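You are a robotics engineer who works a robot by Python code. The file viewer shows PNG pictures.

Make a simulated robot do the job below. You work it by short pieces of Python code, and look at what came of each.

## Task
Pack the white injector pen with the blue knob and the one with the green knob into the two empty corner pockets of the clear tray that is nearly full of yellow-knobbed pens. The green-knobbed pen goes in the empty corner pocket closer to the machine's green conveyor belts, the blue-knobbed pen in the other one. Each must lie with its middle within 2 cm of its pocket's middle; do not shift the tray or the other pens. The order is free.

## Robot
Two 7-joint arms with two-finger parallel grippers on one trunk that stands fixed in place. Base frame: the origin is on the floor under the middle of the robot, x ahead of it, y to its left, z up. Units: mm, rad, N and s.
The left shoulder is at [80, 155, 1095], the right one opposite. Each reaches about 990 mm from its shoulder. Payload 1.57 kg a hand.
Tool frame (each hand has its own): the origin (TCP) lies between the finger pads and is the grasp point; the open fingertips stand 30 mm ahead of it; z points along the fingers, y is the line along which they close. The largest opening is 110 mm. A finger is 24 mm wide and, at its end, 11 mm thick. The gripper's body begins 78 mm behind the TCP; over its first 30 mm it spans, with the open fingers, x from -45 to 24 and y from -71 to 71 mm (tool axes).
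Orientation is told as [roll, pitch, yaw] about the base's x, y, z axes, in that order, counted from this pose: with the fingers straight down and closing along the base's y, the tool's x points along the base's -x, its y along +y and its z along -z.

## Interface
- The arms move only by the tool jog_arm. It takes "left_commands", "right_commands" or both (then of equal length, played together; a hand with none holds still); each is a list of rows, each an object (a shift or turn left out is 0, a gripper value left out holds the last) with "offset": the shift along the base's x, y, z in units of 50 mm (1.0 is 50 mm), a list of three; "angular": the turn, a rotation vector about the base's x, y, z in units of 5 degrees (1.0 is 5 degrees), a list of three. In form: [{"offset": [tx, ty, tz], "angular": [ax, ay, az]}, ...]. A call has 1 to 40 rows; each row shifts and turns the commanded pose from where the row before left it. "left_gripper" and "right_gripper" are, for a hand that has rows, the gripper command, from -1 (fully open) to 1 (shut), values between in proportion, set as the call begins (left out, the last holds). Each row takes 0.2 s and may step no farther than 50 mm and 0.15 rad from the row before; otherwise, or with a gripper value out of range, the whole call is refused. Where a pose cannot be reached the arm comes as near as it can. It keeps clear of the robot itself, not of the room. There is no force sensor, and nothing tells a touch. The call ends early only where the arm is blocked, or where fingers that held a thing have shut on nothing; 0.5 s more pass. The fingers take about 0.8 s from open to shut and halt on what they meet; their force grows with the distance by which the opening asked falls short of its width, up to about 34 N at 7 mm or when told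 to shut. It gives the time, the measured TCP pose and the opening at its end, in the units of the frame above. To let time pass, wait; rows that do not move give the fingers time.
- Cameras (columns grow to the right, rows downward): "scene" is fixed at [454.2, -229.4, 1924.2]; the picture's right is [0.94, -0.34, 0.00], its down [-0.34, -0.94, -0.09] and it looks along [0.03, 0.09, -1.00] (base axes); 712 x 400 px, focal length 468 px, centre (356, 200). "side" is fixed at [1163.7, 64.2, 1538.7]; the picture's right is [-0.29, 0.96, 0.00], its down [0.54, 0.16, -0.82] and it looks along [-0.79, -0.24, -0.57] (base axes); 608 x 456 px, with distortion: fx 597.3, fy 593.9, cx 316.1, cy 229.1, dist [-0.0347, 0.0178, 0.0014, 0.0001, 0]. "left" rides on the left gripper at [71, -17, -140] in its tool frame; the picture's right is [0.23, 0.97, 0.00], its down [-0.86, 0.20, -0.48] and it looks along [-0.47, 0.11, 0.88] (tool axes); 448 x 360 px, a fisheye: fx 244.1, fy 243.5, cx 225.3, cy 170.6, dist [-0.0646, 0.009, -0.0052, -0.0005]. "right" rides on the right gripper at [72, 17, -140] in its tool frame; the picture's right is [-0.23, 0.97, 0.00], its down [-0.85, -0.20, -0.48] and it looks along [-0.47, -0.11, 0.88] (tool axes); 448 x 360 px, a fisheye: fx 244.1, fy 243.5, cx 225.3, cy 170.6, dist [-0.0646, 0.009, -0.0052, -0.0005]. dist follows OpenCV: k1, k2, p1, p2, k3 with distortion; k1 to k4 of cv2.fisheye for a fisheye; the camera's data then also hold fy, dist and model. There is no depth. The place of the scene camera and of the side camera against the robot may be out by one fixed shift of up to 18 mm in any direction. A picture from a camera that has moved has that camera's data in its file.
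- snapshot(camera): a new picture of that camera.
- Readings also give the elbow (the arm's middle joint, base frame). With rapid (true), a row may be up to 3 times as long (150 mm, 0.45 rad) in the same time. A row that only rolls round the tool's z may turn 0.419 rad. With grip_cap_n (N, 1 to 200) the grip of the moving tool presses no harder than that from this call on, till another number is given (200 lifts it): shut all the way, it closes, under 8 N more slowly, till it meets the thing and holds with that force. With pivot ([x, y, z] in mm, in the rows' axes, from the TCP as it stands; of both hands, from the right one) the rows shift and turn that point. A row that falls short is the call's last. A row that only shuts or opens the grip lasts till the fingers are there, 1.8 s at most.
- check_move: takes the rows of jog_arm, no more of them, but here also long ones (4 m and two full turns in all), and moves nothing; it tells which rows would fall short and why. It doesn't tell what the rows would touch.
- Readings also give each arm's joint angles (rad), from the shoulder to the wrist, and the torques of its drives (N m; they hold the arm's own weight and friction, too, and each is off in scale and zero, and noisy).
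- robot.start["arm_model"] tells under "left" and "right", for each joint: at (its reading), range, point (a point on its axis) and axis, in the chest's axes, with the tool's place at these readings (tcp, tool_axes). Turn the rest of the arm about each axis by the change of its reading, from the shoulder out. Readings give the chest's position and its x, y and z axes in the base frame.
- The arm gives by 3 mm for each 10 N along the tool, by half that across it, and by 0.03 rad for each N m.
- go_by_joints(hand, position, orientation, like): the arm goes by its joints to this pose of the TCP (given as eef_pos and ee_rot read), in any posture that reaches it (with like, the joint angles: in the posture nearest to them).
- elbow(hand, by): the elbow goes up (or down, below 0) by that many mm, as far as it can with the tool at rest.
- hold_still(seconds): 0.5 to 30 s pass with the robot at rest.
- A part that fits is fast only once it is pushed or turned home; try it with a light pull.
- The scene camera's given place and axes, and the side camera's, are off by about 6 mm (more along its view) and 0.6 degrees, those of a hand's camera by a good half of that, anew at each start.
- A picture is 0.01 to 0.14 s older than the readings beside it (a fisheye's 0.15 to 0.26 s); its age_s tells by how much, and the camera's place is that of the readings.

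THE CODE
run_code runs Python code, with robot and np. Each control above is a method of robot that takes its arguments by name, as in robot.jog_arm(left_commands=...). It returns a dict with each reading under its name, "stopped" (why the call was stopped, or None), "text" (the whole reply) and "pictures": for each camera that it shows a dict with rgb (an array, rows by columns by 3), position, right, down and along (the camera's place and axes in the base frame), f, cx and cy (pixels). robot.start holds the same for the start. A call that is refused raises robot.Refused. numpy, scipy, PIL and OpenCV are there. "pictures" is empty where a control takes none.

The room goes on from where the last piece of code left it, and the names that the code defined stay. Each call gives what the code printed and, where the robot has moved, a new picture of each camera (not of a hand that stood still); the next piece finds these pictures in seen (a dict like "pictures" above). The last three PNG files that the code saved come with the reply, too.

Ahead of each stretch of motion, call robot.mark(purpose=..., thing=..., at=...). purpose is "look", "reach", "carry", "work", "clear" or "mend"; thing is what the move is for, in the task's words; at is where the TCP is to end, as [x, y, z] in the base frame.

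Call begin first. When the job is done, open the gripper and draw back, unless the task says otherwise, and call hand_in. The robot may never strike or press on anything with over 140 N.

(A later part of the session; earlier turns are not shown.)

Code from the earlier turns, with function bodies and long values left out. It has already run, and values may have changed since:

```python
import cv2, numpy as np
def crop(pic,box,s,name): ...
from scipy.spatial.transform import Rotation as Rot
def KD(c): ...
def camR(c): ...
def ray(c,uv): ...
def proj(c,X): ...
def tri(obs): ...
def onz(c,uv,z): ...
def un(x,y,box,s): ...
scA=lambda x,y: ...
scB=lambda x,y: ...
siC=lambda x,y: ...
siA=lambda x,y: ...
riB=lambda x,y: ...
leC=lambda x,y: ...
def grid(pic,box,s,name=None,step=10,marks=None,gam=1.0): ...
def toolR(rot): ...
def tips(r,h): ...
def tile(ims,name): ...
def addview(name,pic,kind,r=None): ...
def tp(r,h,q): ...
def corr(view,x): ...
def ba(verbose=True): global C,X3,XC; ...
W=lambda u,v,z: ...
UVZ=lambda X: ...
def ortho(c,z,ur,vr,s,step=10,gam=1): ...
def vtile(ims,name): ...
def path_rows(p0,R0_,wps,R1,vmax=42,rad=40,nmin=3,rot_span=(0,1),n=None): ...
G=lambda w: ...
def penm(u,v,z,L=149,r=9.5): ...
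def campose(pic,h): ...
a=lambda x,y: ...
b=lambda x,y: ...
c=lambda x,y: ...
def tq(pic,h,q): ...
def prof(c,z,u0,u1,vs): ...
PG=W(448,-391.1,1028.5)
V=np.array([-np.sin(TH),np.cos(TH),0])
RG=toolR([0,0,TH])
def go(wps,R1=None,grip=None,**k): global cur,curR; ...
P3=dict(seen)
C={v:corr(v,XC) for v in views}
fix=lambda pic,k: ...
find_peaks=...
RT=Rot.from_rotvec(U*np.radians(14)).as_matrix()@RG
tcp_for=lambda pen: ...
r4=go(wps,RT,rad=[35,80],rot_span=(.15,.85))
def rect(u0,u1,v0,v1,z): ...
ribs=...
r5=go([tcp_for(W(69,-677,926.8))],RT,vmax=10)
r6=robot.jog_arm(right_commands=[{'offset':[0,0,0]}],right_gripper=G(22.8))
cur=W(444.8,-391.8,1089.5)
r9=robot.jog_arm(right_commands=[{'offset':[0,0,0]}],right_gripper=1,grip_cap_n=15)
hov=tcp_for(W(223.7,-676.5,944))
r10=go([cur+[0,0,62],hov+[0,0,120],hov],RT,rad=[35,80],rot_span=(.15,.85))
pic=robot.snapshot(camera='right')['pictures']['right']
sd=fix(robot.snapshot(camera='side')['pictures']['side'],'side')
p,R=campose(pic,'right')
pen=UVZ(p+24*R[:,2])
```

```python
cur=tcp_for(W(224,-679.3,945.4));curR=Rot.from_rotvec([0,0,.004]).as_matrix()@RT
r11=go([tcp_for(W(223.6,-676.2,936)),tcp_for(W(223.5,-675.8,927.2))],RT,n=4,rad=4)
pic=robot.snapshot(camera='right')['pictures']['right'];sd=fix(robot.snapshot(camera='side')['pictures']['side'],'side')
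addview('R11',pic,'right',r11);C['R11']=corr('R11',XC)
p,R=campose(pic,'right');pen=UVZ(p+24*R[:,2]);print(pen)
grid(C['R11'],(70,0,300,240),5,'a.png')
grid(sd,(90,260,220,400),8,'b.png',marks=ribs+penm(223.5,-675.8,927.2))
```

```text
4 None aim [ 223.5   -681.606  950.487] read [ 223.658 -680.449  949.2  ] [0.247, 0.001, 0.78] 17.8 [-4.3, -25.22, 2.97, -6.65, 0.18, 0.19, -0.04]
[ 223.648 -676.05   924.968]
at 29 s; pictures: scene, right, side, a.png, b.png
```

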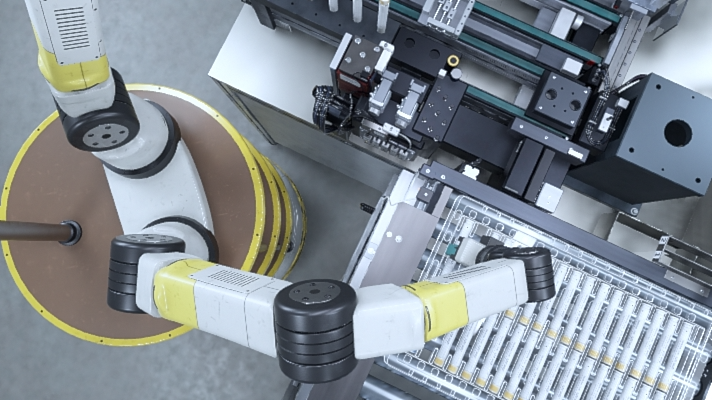

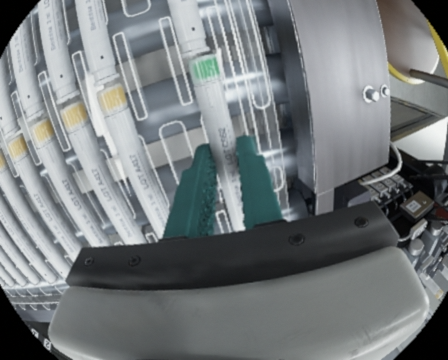

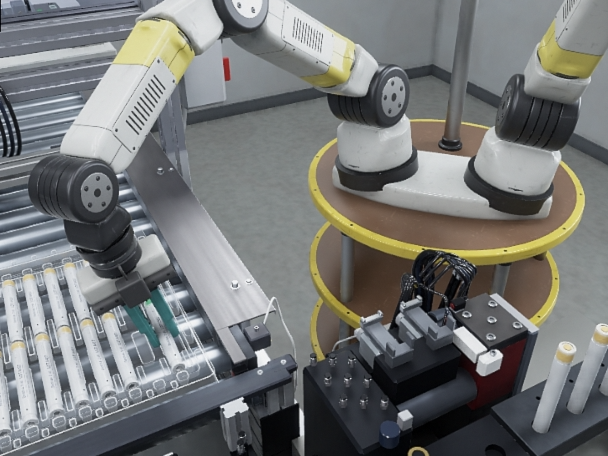

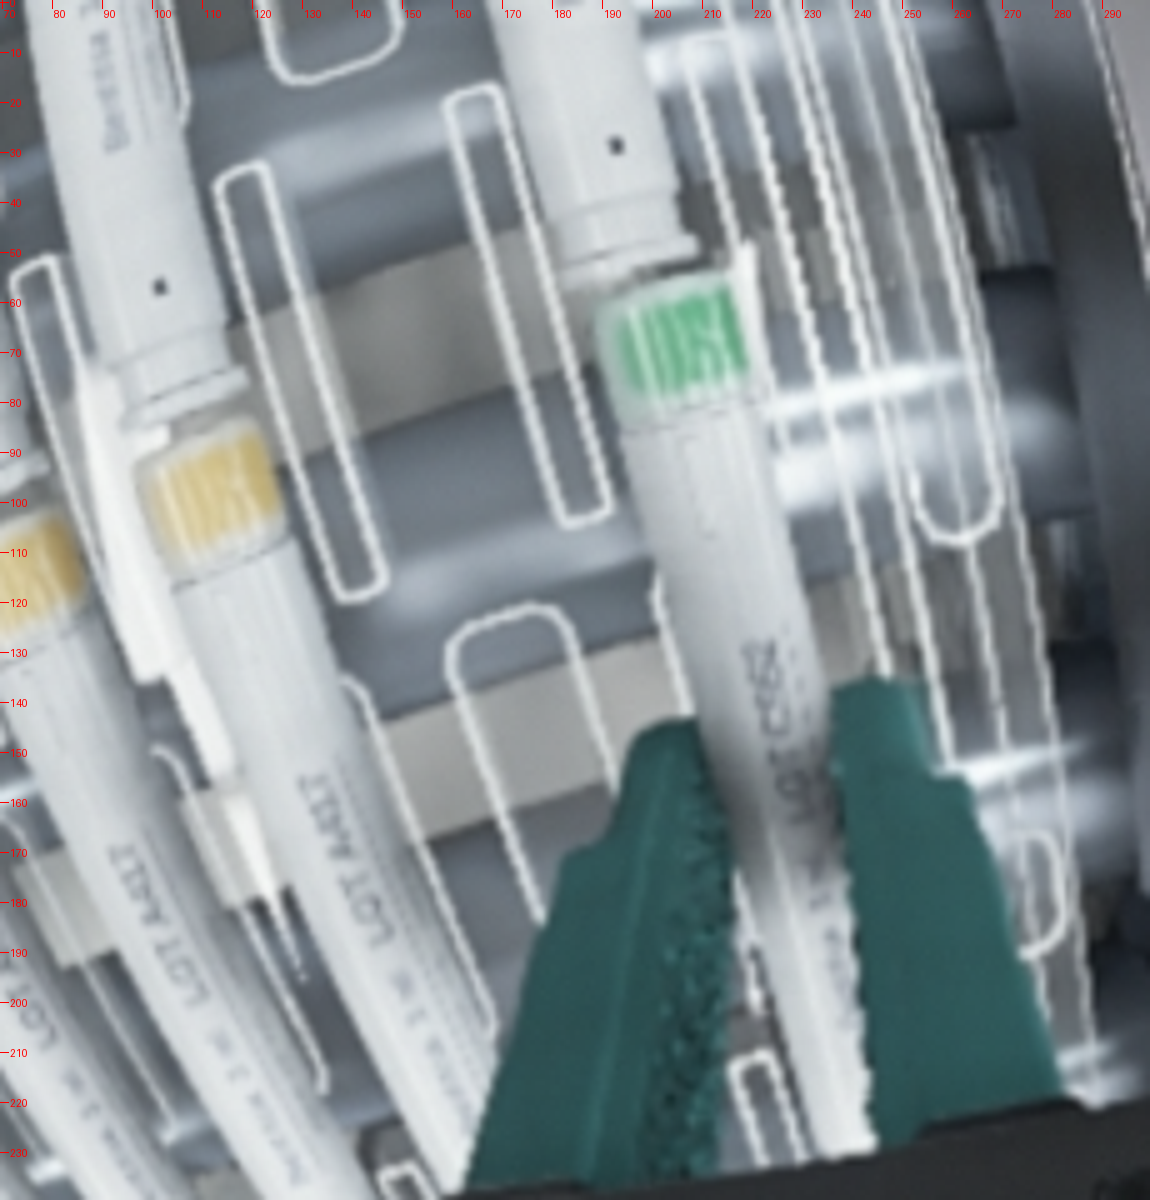

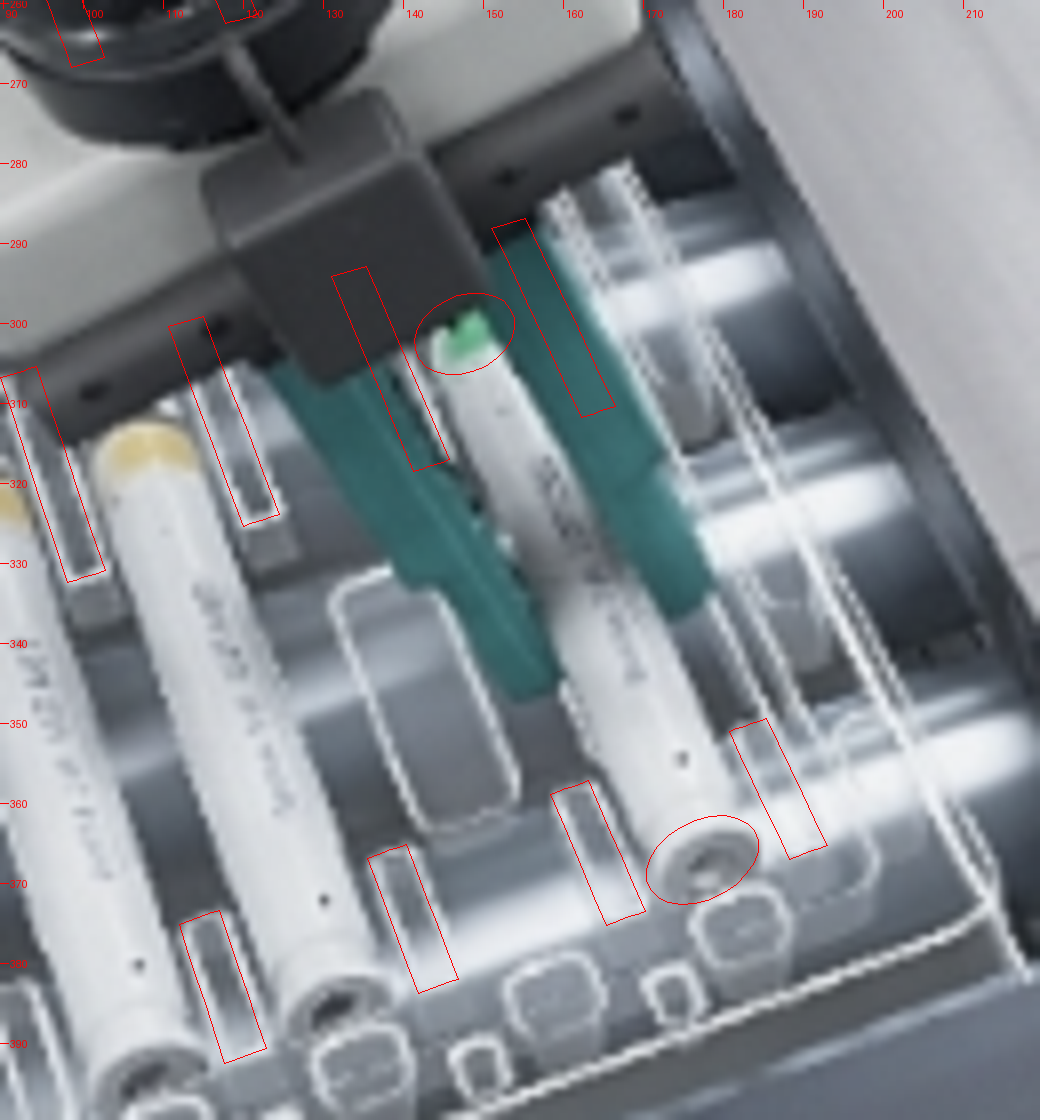

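```python
end=W(120,-570,1150)
robot.mark(purpose='clear',thing='white injector pen with the green knob',at=end.tolist())
r12=go([cur+W(0,-2.4,0)],grip=G(22.5),n=2)
pic=robot.snapshot(camera='right')['pictures']['right'];sd=fix(robot.snapshot(camera='side')['pictures']['side'],'side')
grid(pic,(70,0,300,240),4,'a.png')
grid(sd,(90,260,220,400),7,'b.png',marks=ribs+penm(223.5,-675,922.5))
```

```text
2 None aim [ 223.5   -684.006  950.487] read [ 223.446 -681.934  949.6  ] [0.245, 0.003, 0.78] 22.7 [-3.6, -24.81, 3.22, -6.77, 0.28, 0.3, -0.09]
at 30 s; pictures: scene, right, side, a.png, b.png
```

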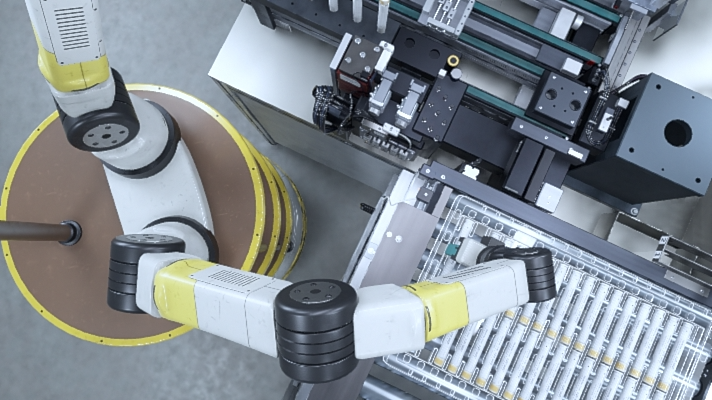

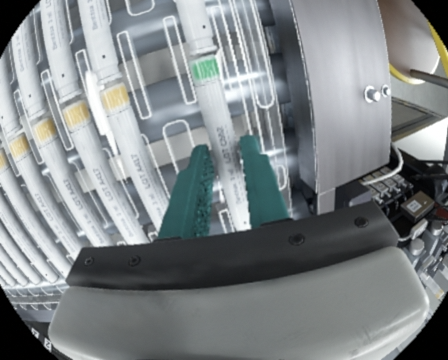

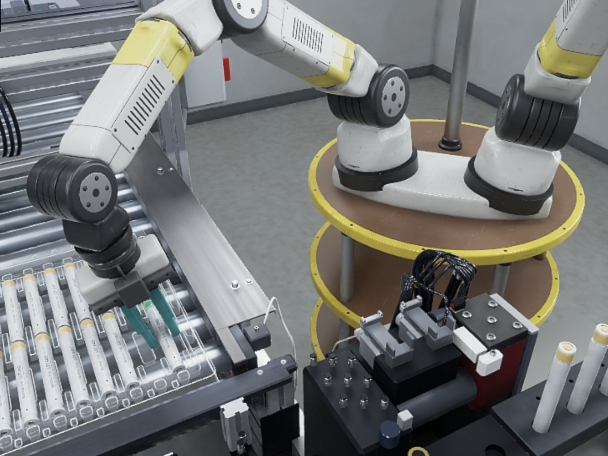

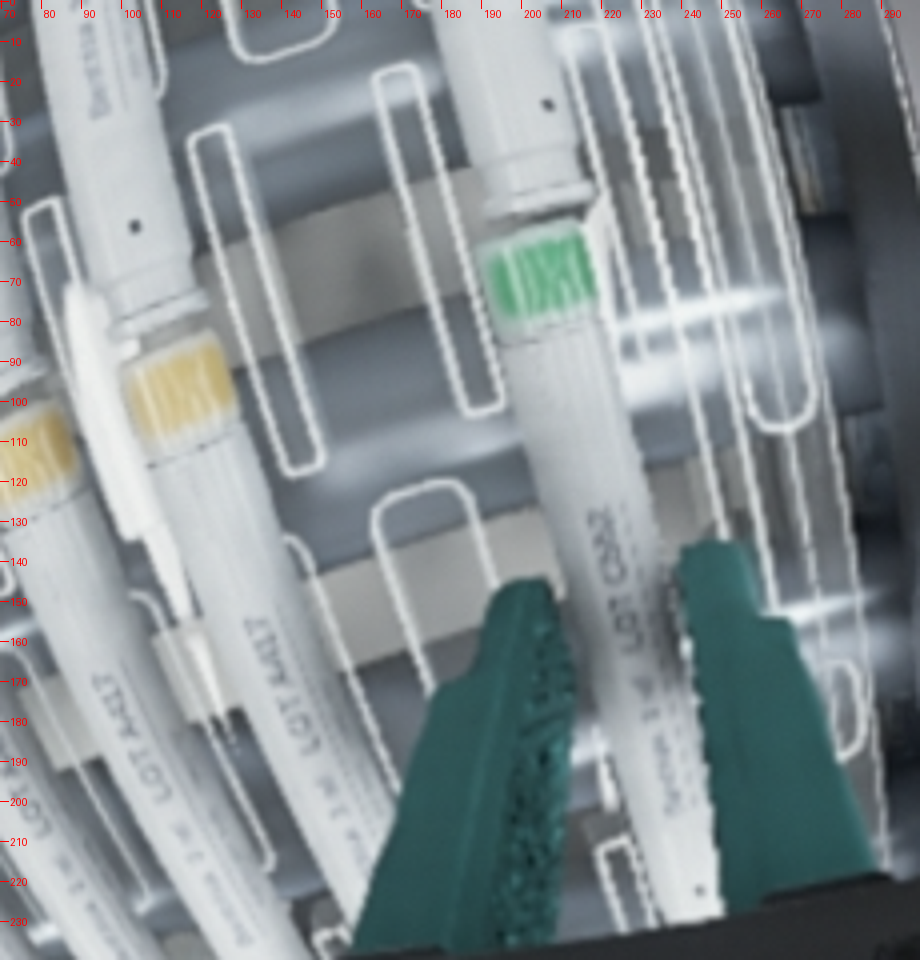

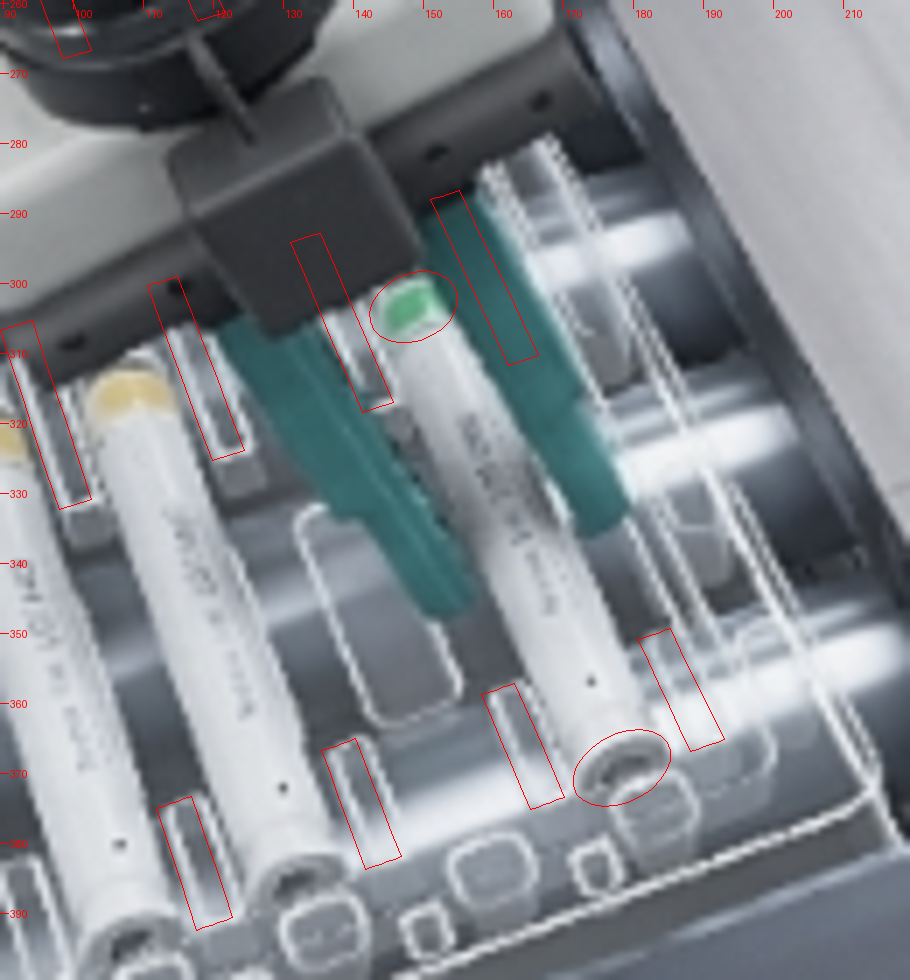

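```python
go([cur+W(0,-7,45)],vmax=25)
end=W(140,-510,1170)
robot.mark(purpose='clear',thing='white injector pen with the green knob',at=end.tolist())
r13=go([cur+W(0,0,80),end],RG,grip=-1,rad=70)
sc=fix(robot.snapshot(camera='scene')['pictures']['scene'],'scene');sd=fix(robot.snapshot(camera='side')['pictures']['side'],'side')
vtile([ortho(c_,923,(-40,350),(-760,-620),3.5) for c_ in(sc,sd)],'a.png')
for n,c0,c1 in(('scene',C['scene1'],sc),('side',C['side'],sd)):
    for u0,u1 in((0,18),(152,172),(274,292)):
        for c_ in(c0,c1):
            vs=np.arange(-728,-628,.1);print(n,u0,vs[find_peaks(prof(c_,923,u0,u1,vs),prominence=10)[0]].round(1))
for box in((480,240,560,320),(600,290,690,370),(470,330,560,395)):
    g=lambda c_:c_['rgb'][box[1]:box[3],box[0]:box[2]].mean(2).astype(np.float32)
    print(box,cv2.findTransformECC(g(C['scene1']),g(sc),np.eye(2,3,dtype=np.float32),cv2.MOTION_TRANSLATION)[1][:,2]*2.14)
```

```text
3 None aim [ 223.5   -691.006  995.487] read [ 223.446 -690.278  994.   ] [0.247, 0.001, 0.78] 22.7 [-3.99, -24.75, 2.87, -7.1, 0.22, 0.33, -0.1]
11 None aim [ 140. -510. 1170.] read [ 138.381 -510.036 1170.4  ] [0.002, -0.003, 0.788] 110.2 [-2.16, -10.19, 1.57, -7.87, 0.14, 0.02, -0.1]
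scene 0 [-725.2 -718.6 -693.9 -687.2 -676.7 -662.8 -655.5 -638.3 -629.5]
scene 0 [-723.8 -717.2 -692.5 -686.  -681.1 -661.3 -654.1 -636.9]
scene 152 [-724.8 -718.3 -693.6 -687.1 -662.5 -655.3 -638.8 -629.1]
scene 152 [-723.4 -717.  -692.3 -685.4 -679.4 -660.9 -653.9 -637.4]
scene 274 [-724.7 -718.1 -693.4 -686.8 -662.3 -655.1 -637.7 -629.1]
scene 274 [-723.2 -716.7 -692.  -685.2 -678.7 -660.8 -653.8 -636.6]
side 0 [-724.3 -717.8 -666.9 -661.8]
side 0 [-723.3 -716.5 -691.7 -685.1 -670.7 -660.5]
side 152 [-724.6 -718.  -693.3 -686.7 -662.  -655.3 -649.7 -636.3 -633.3]
side 152 [-723.2 -716.6 -692.  -685.1 -672.  -660.6 -653.9 -648.3 -645.4 -634.8]
side 274 [-724.4 -717.9 -693.1 -686.5 -661.8 -654.9 -649.2 -636.6]
side 274 [-723.  -716.4 -691.8 -685.1 -672.  -660.5 -653.7 -647.8 -635.3 -631.5]
(480, 240, 560, 320) [-0.656 -0.241]
(600, 290, 690, 370) [-0.381 -0.406]
(470, 330, 560, 395) [-0.459 -0.234]
at 33 s; pictures: scene, right, side, a.png
```

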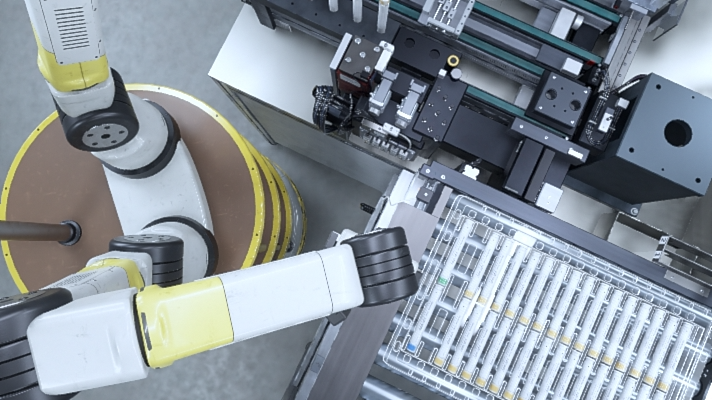

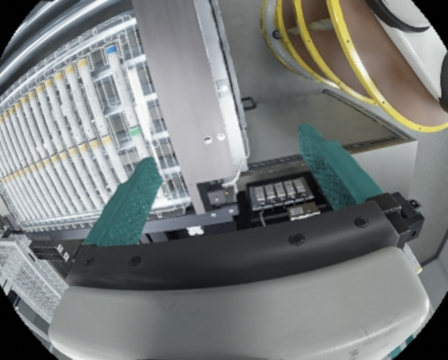

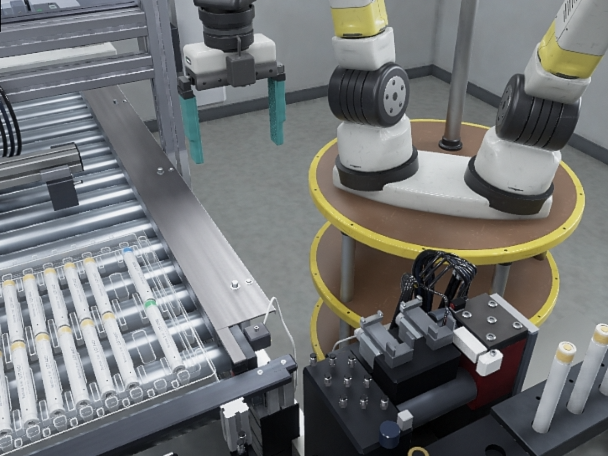

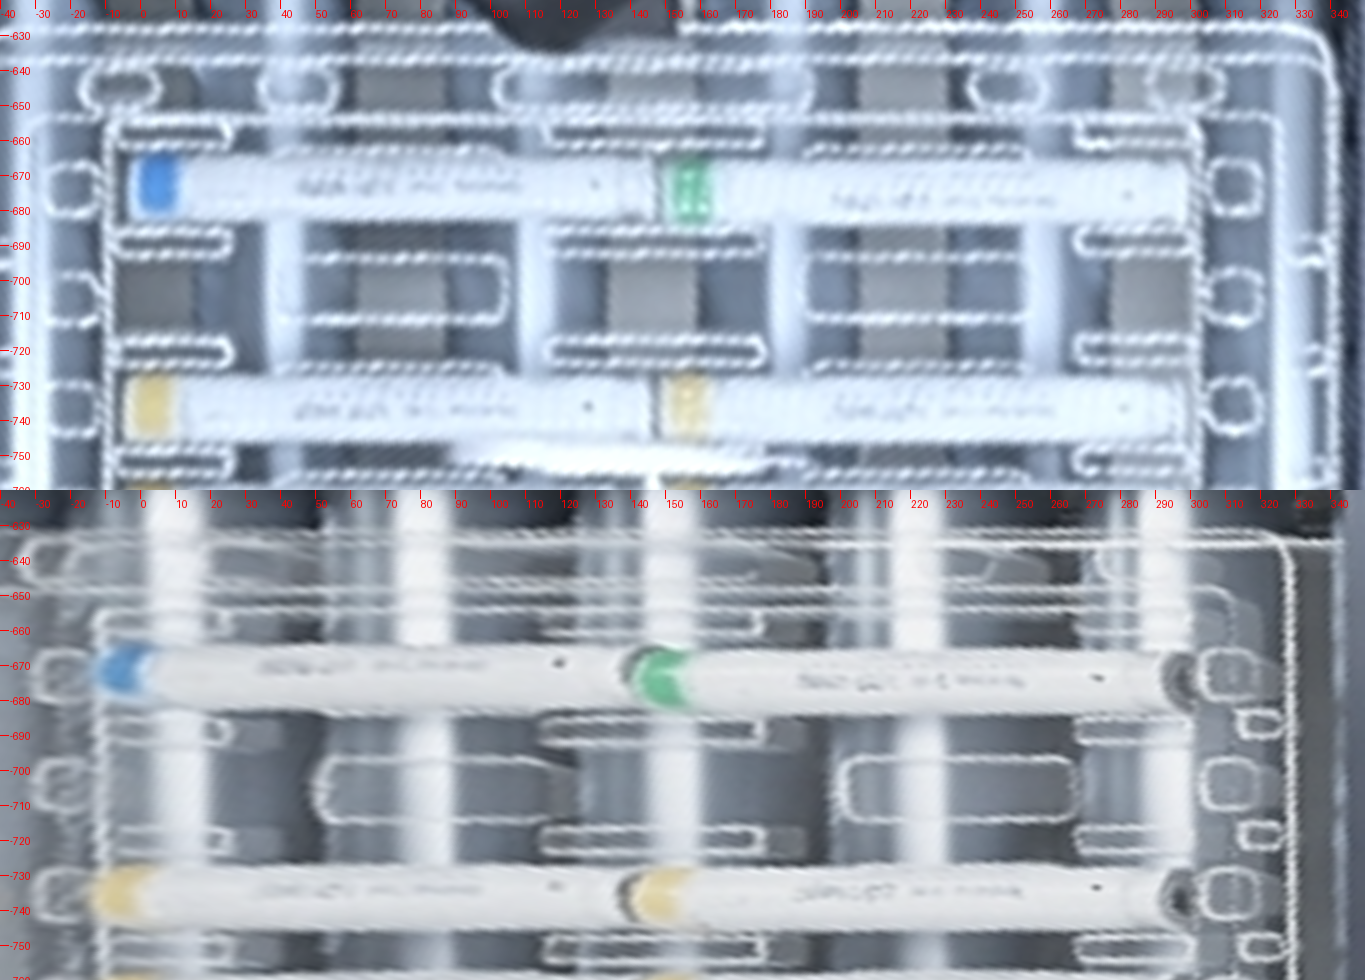

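Request:
hand_in()

```text
Handed in.
```

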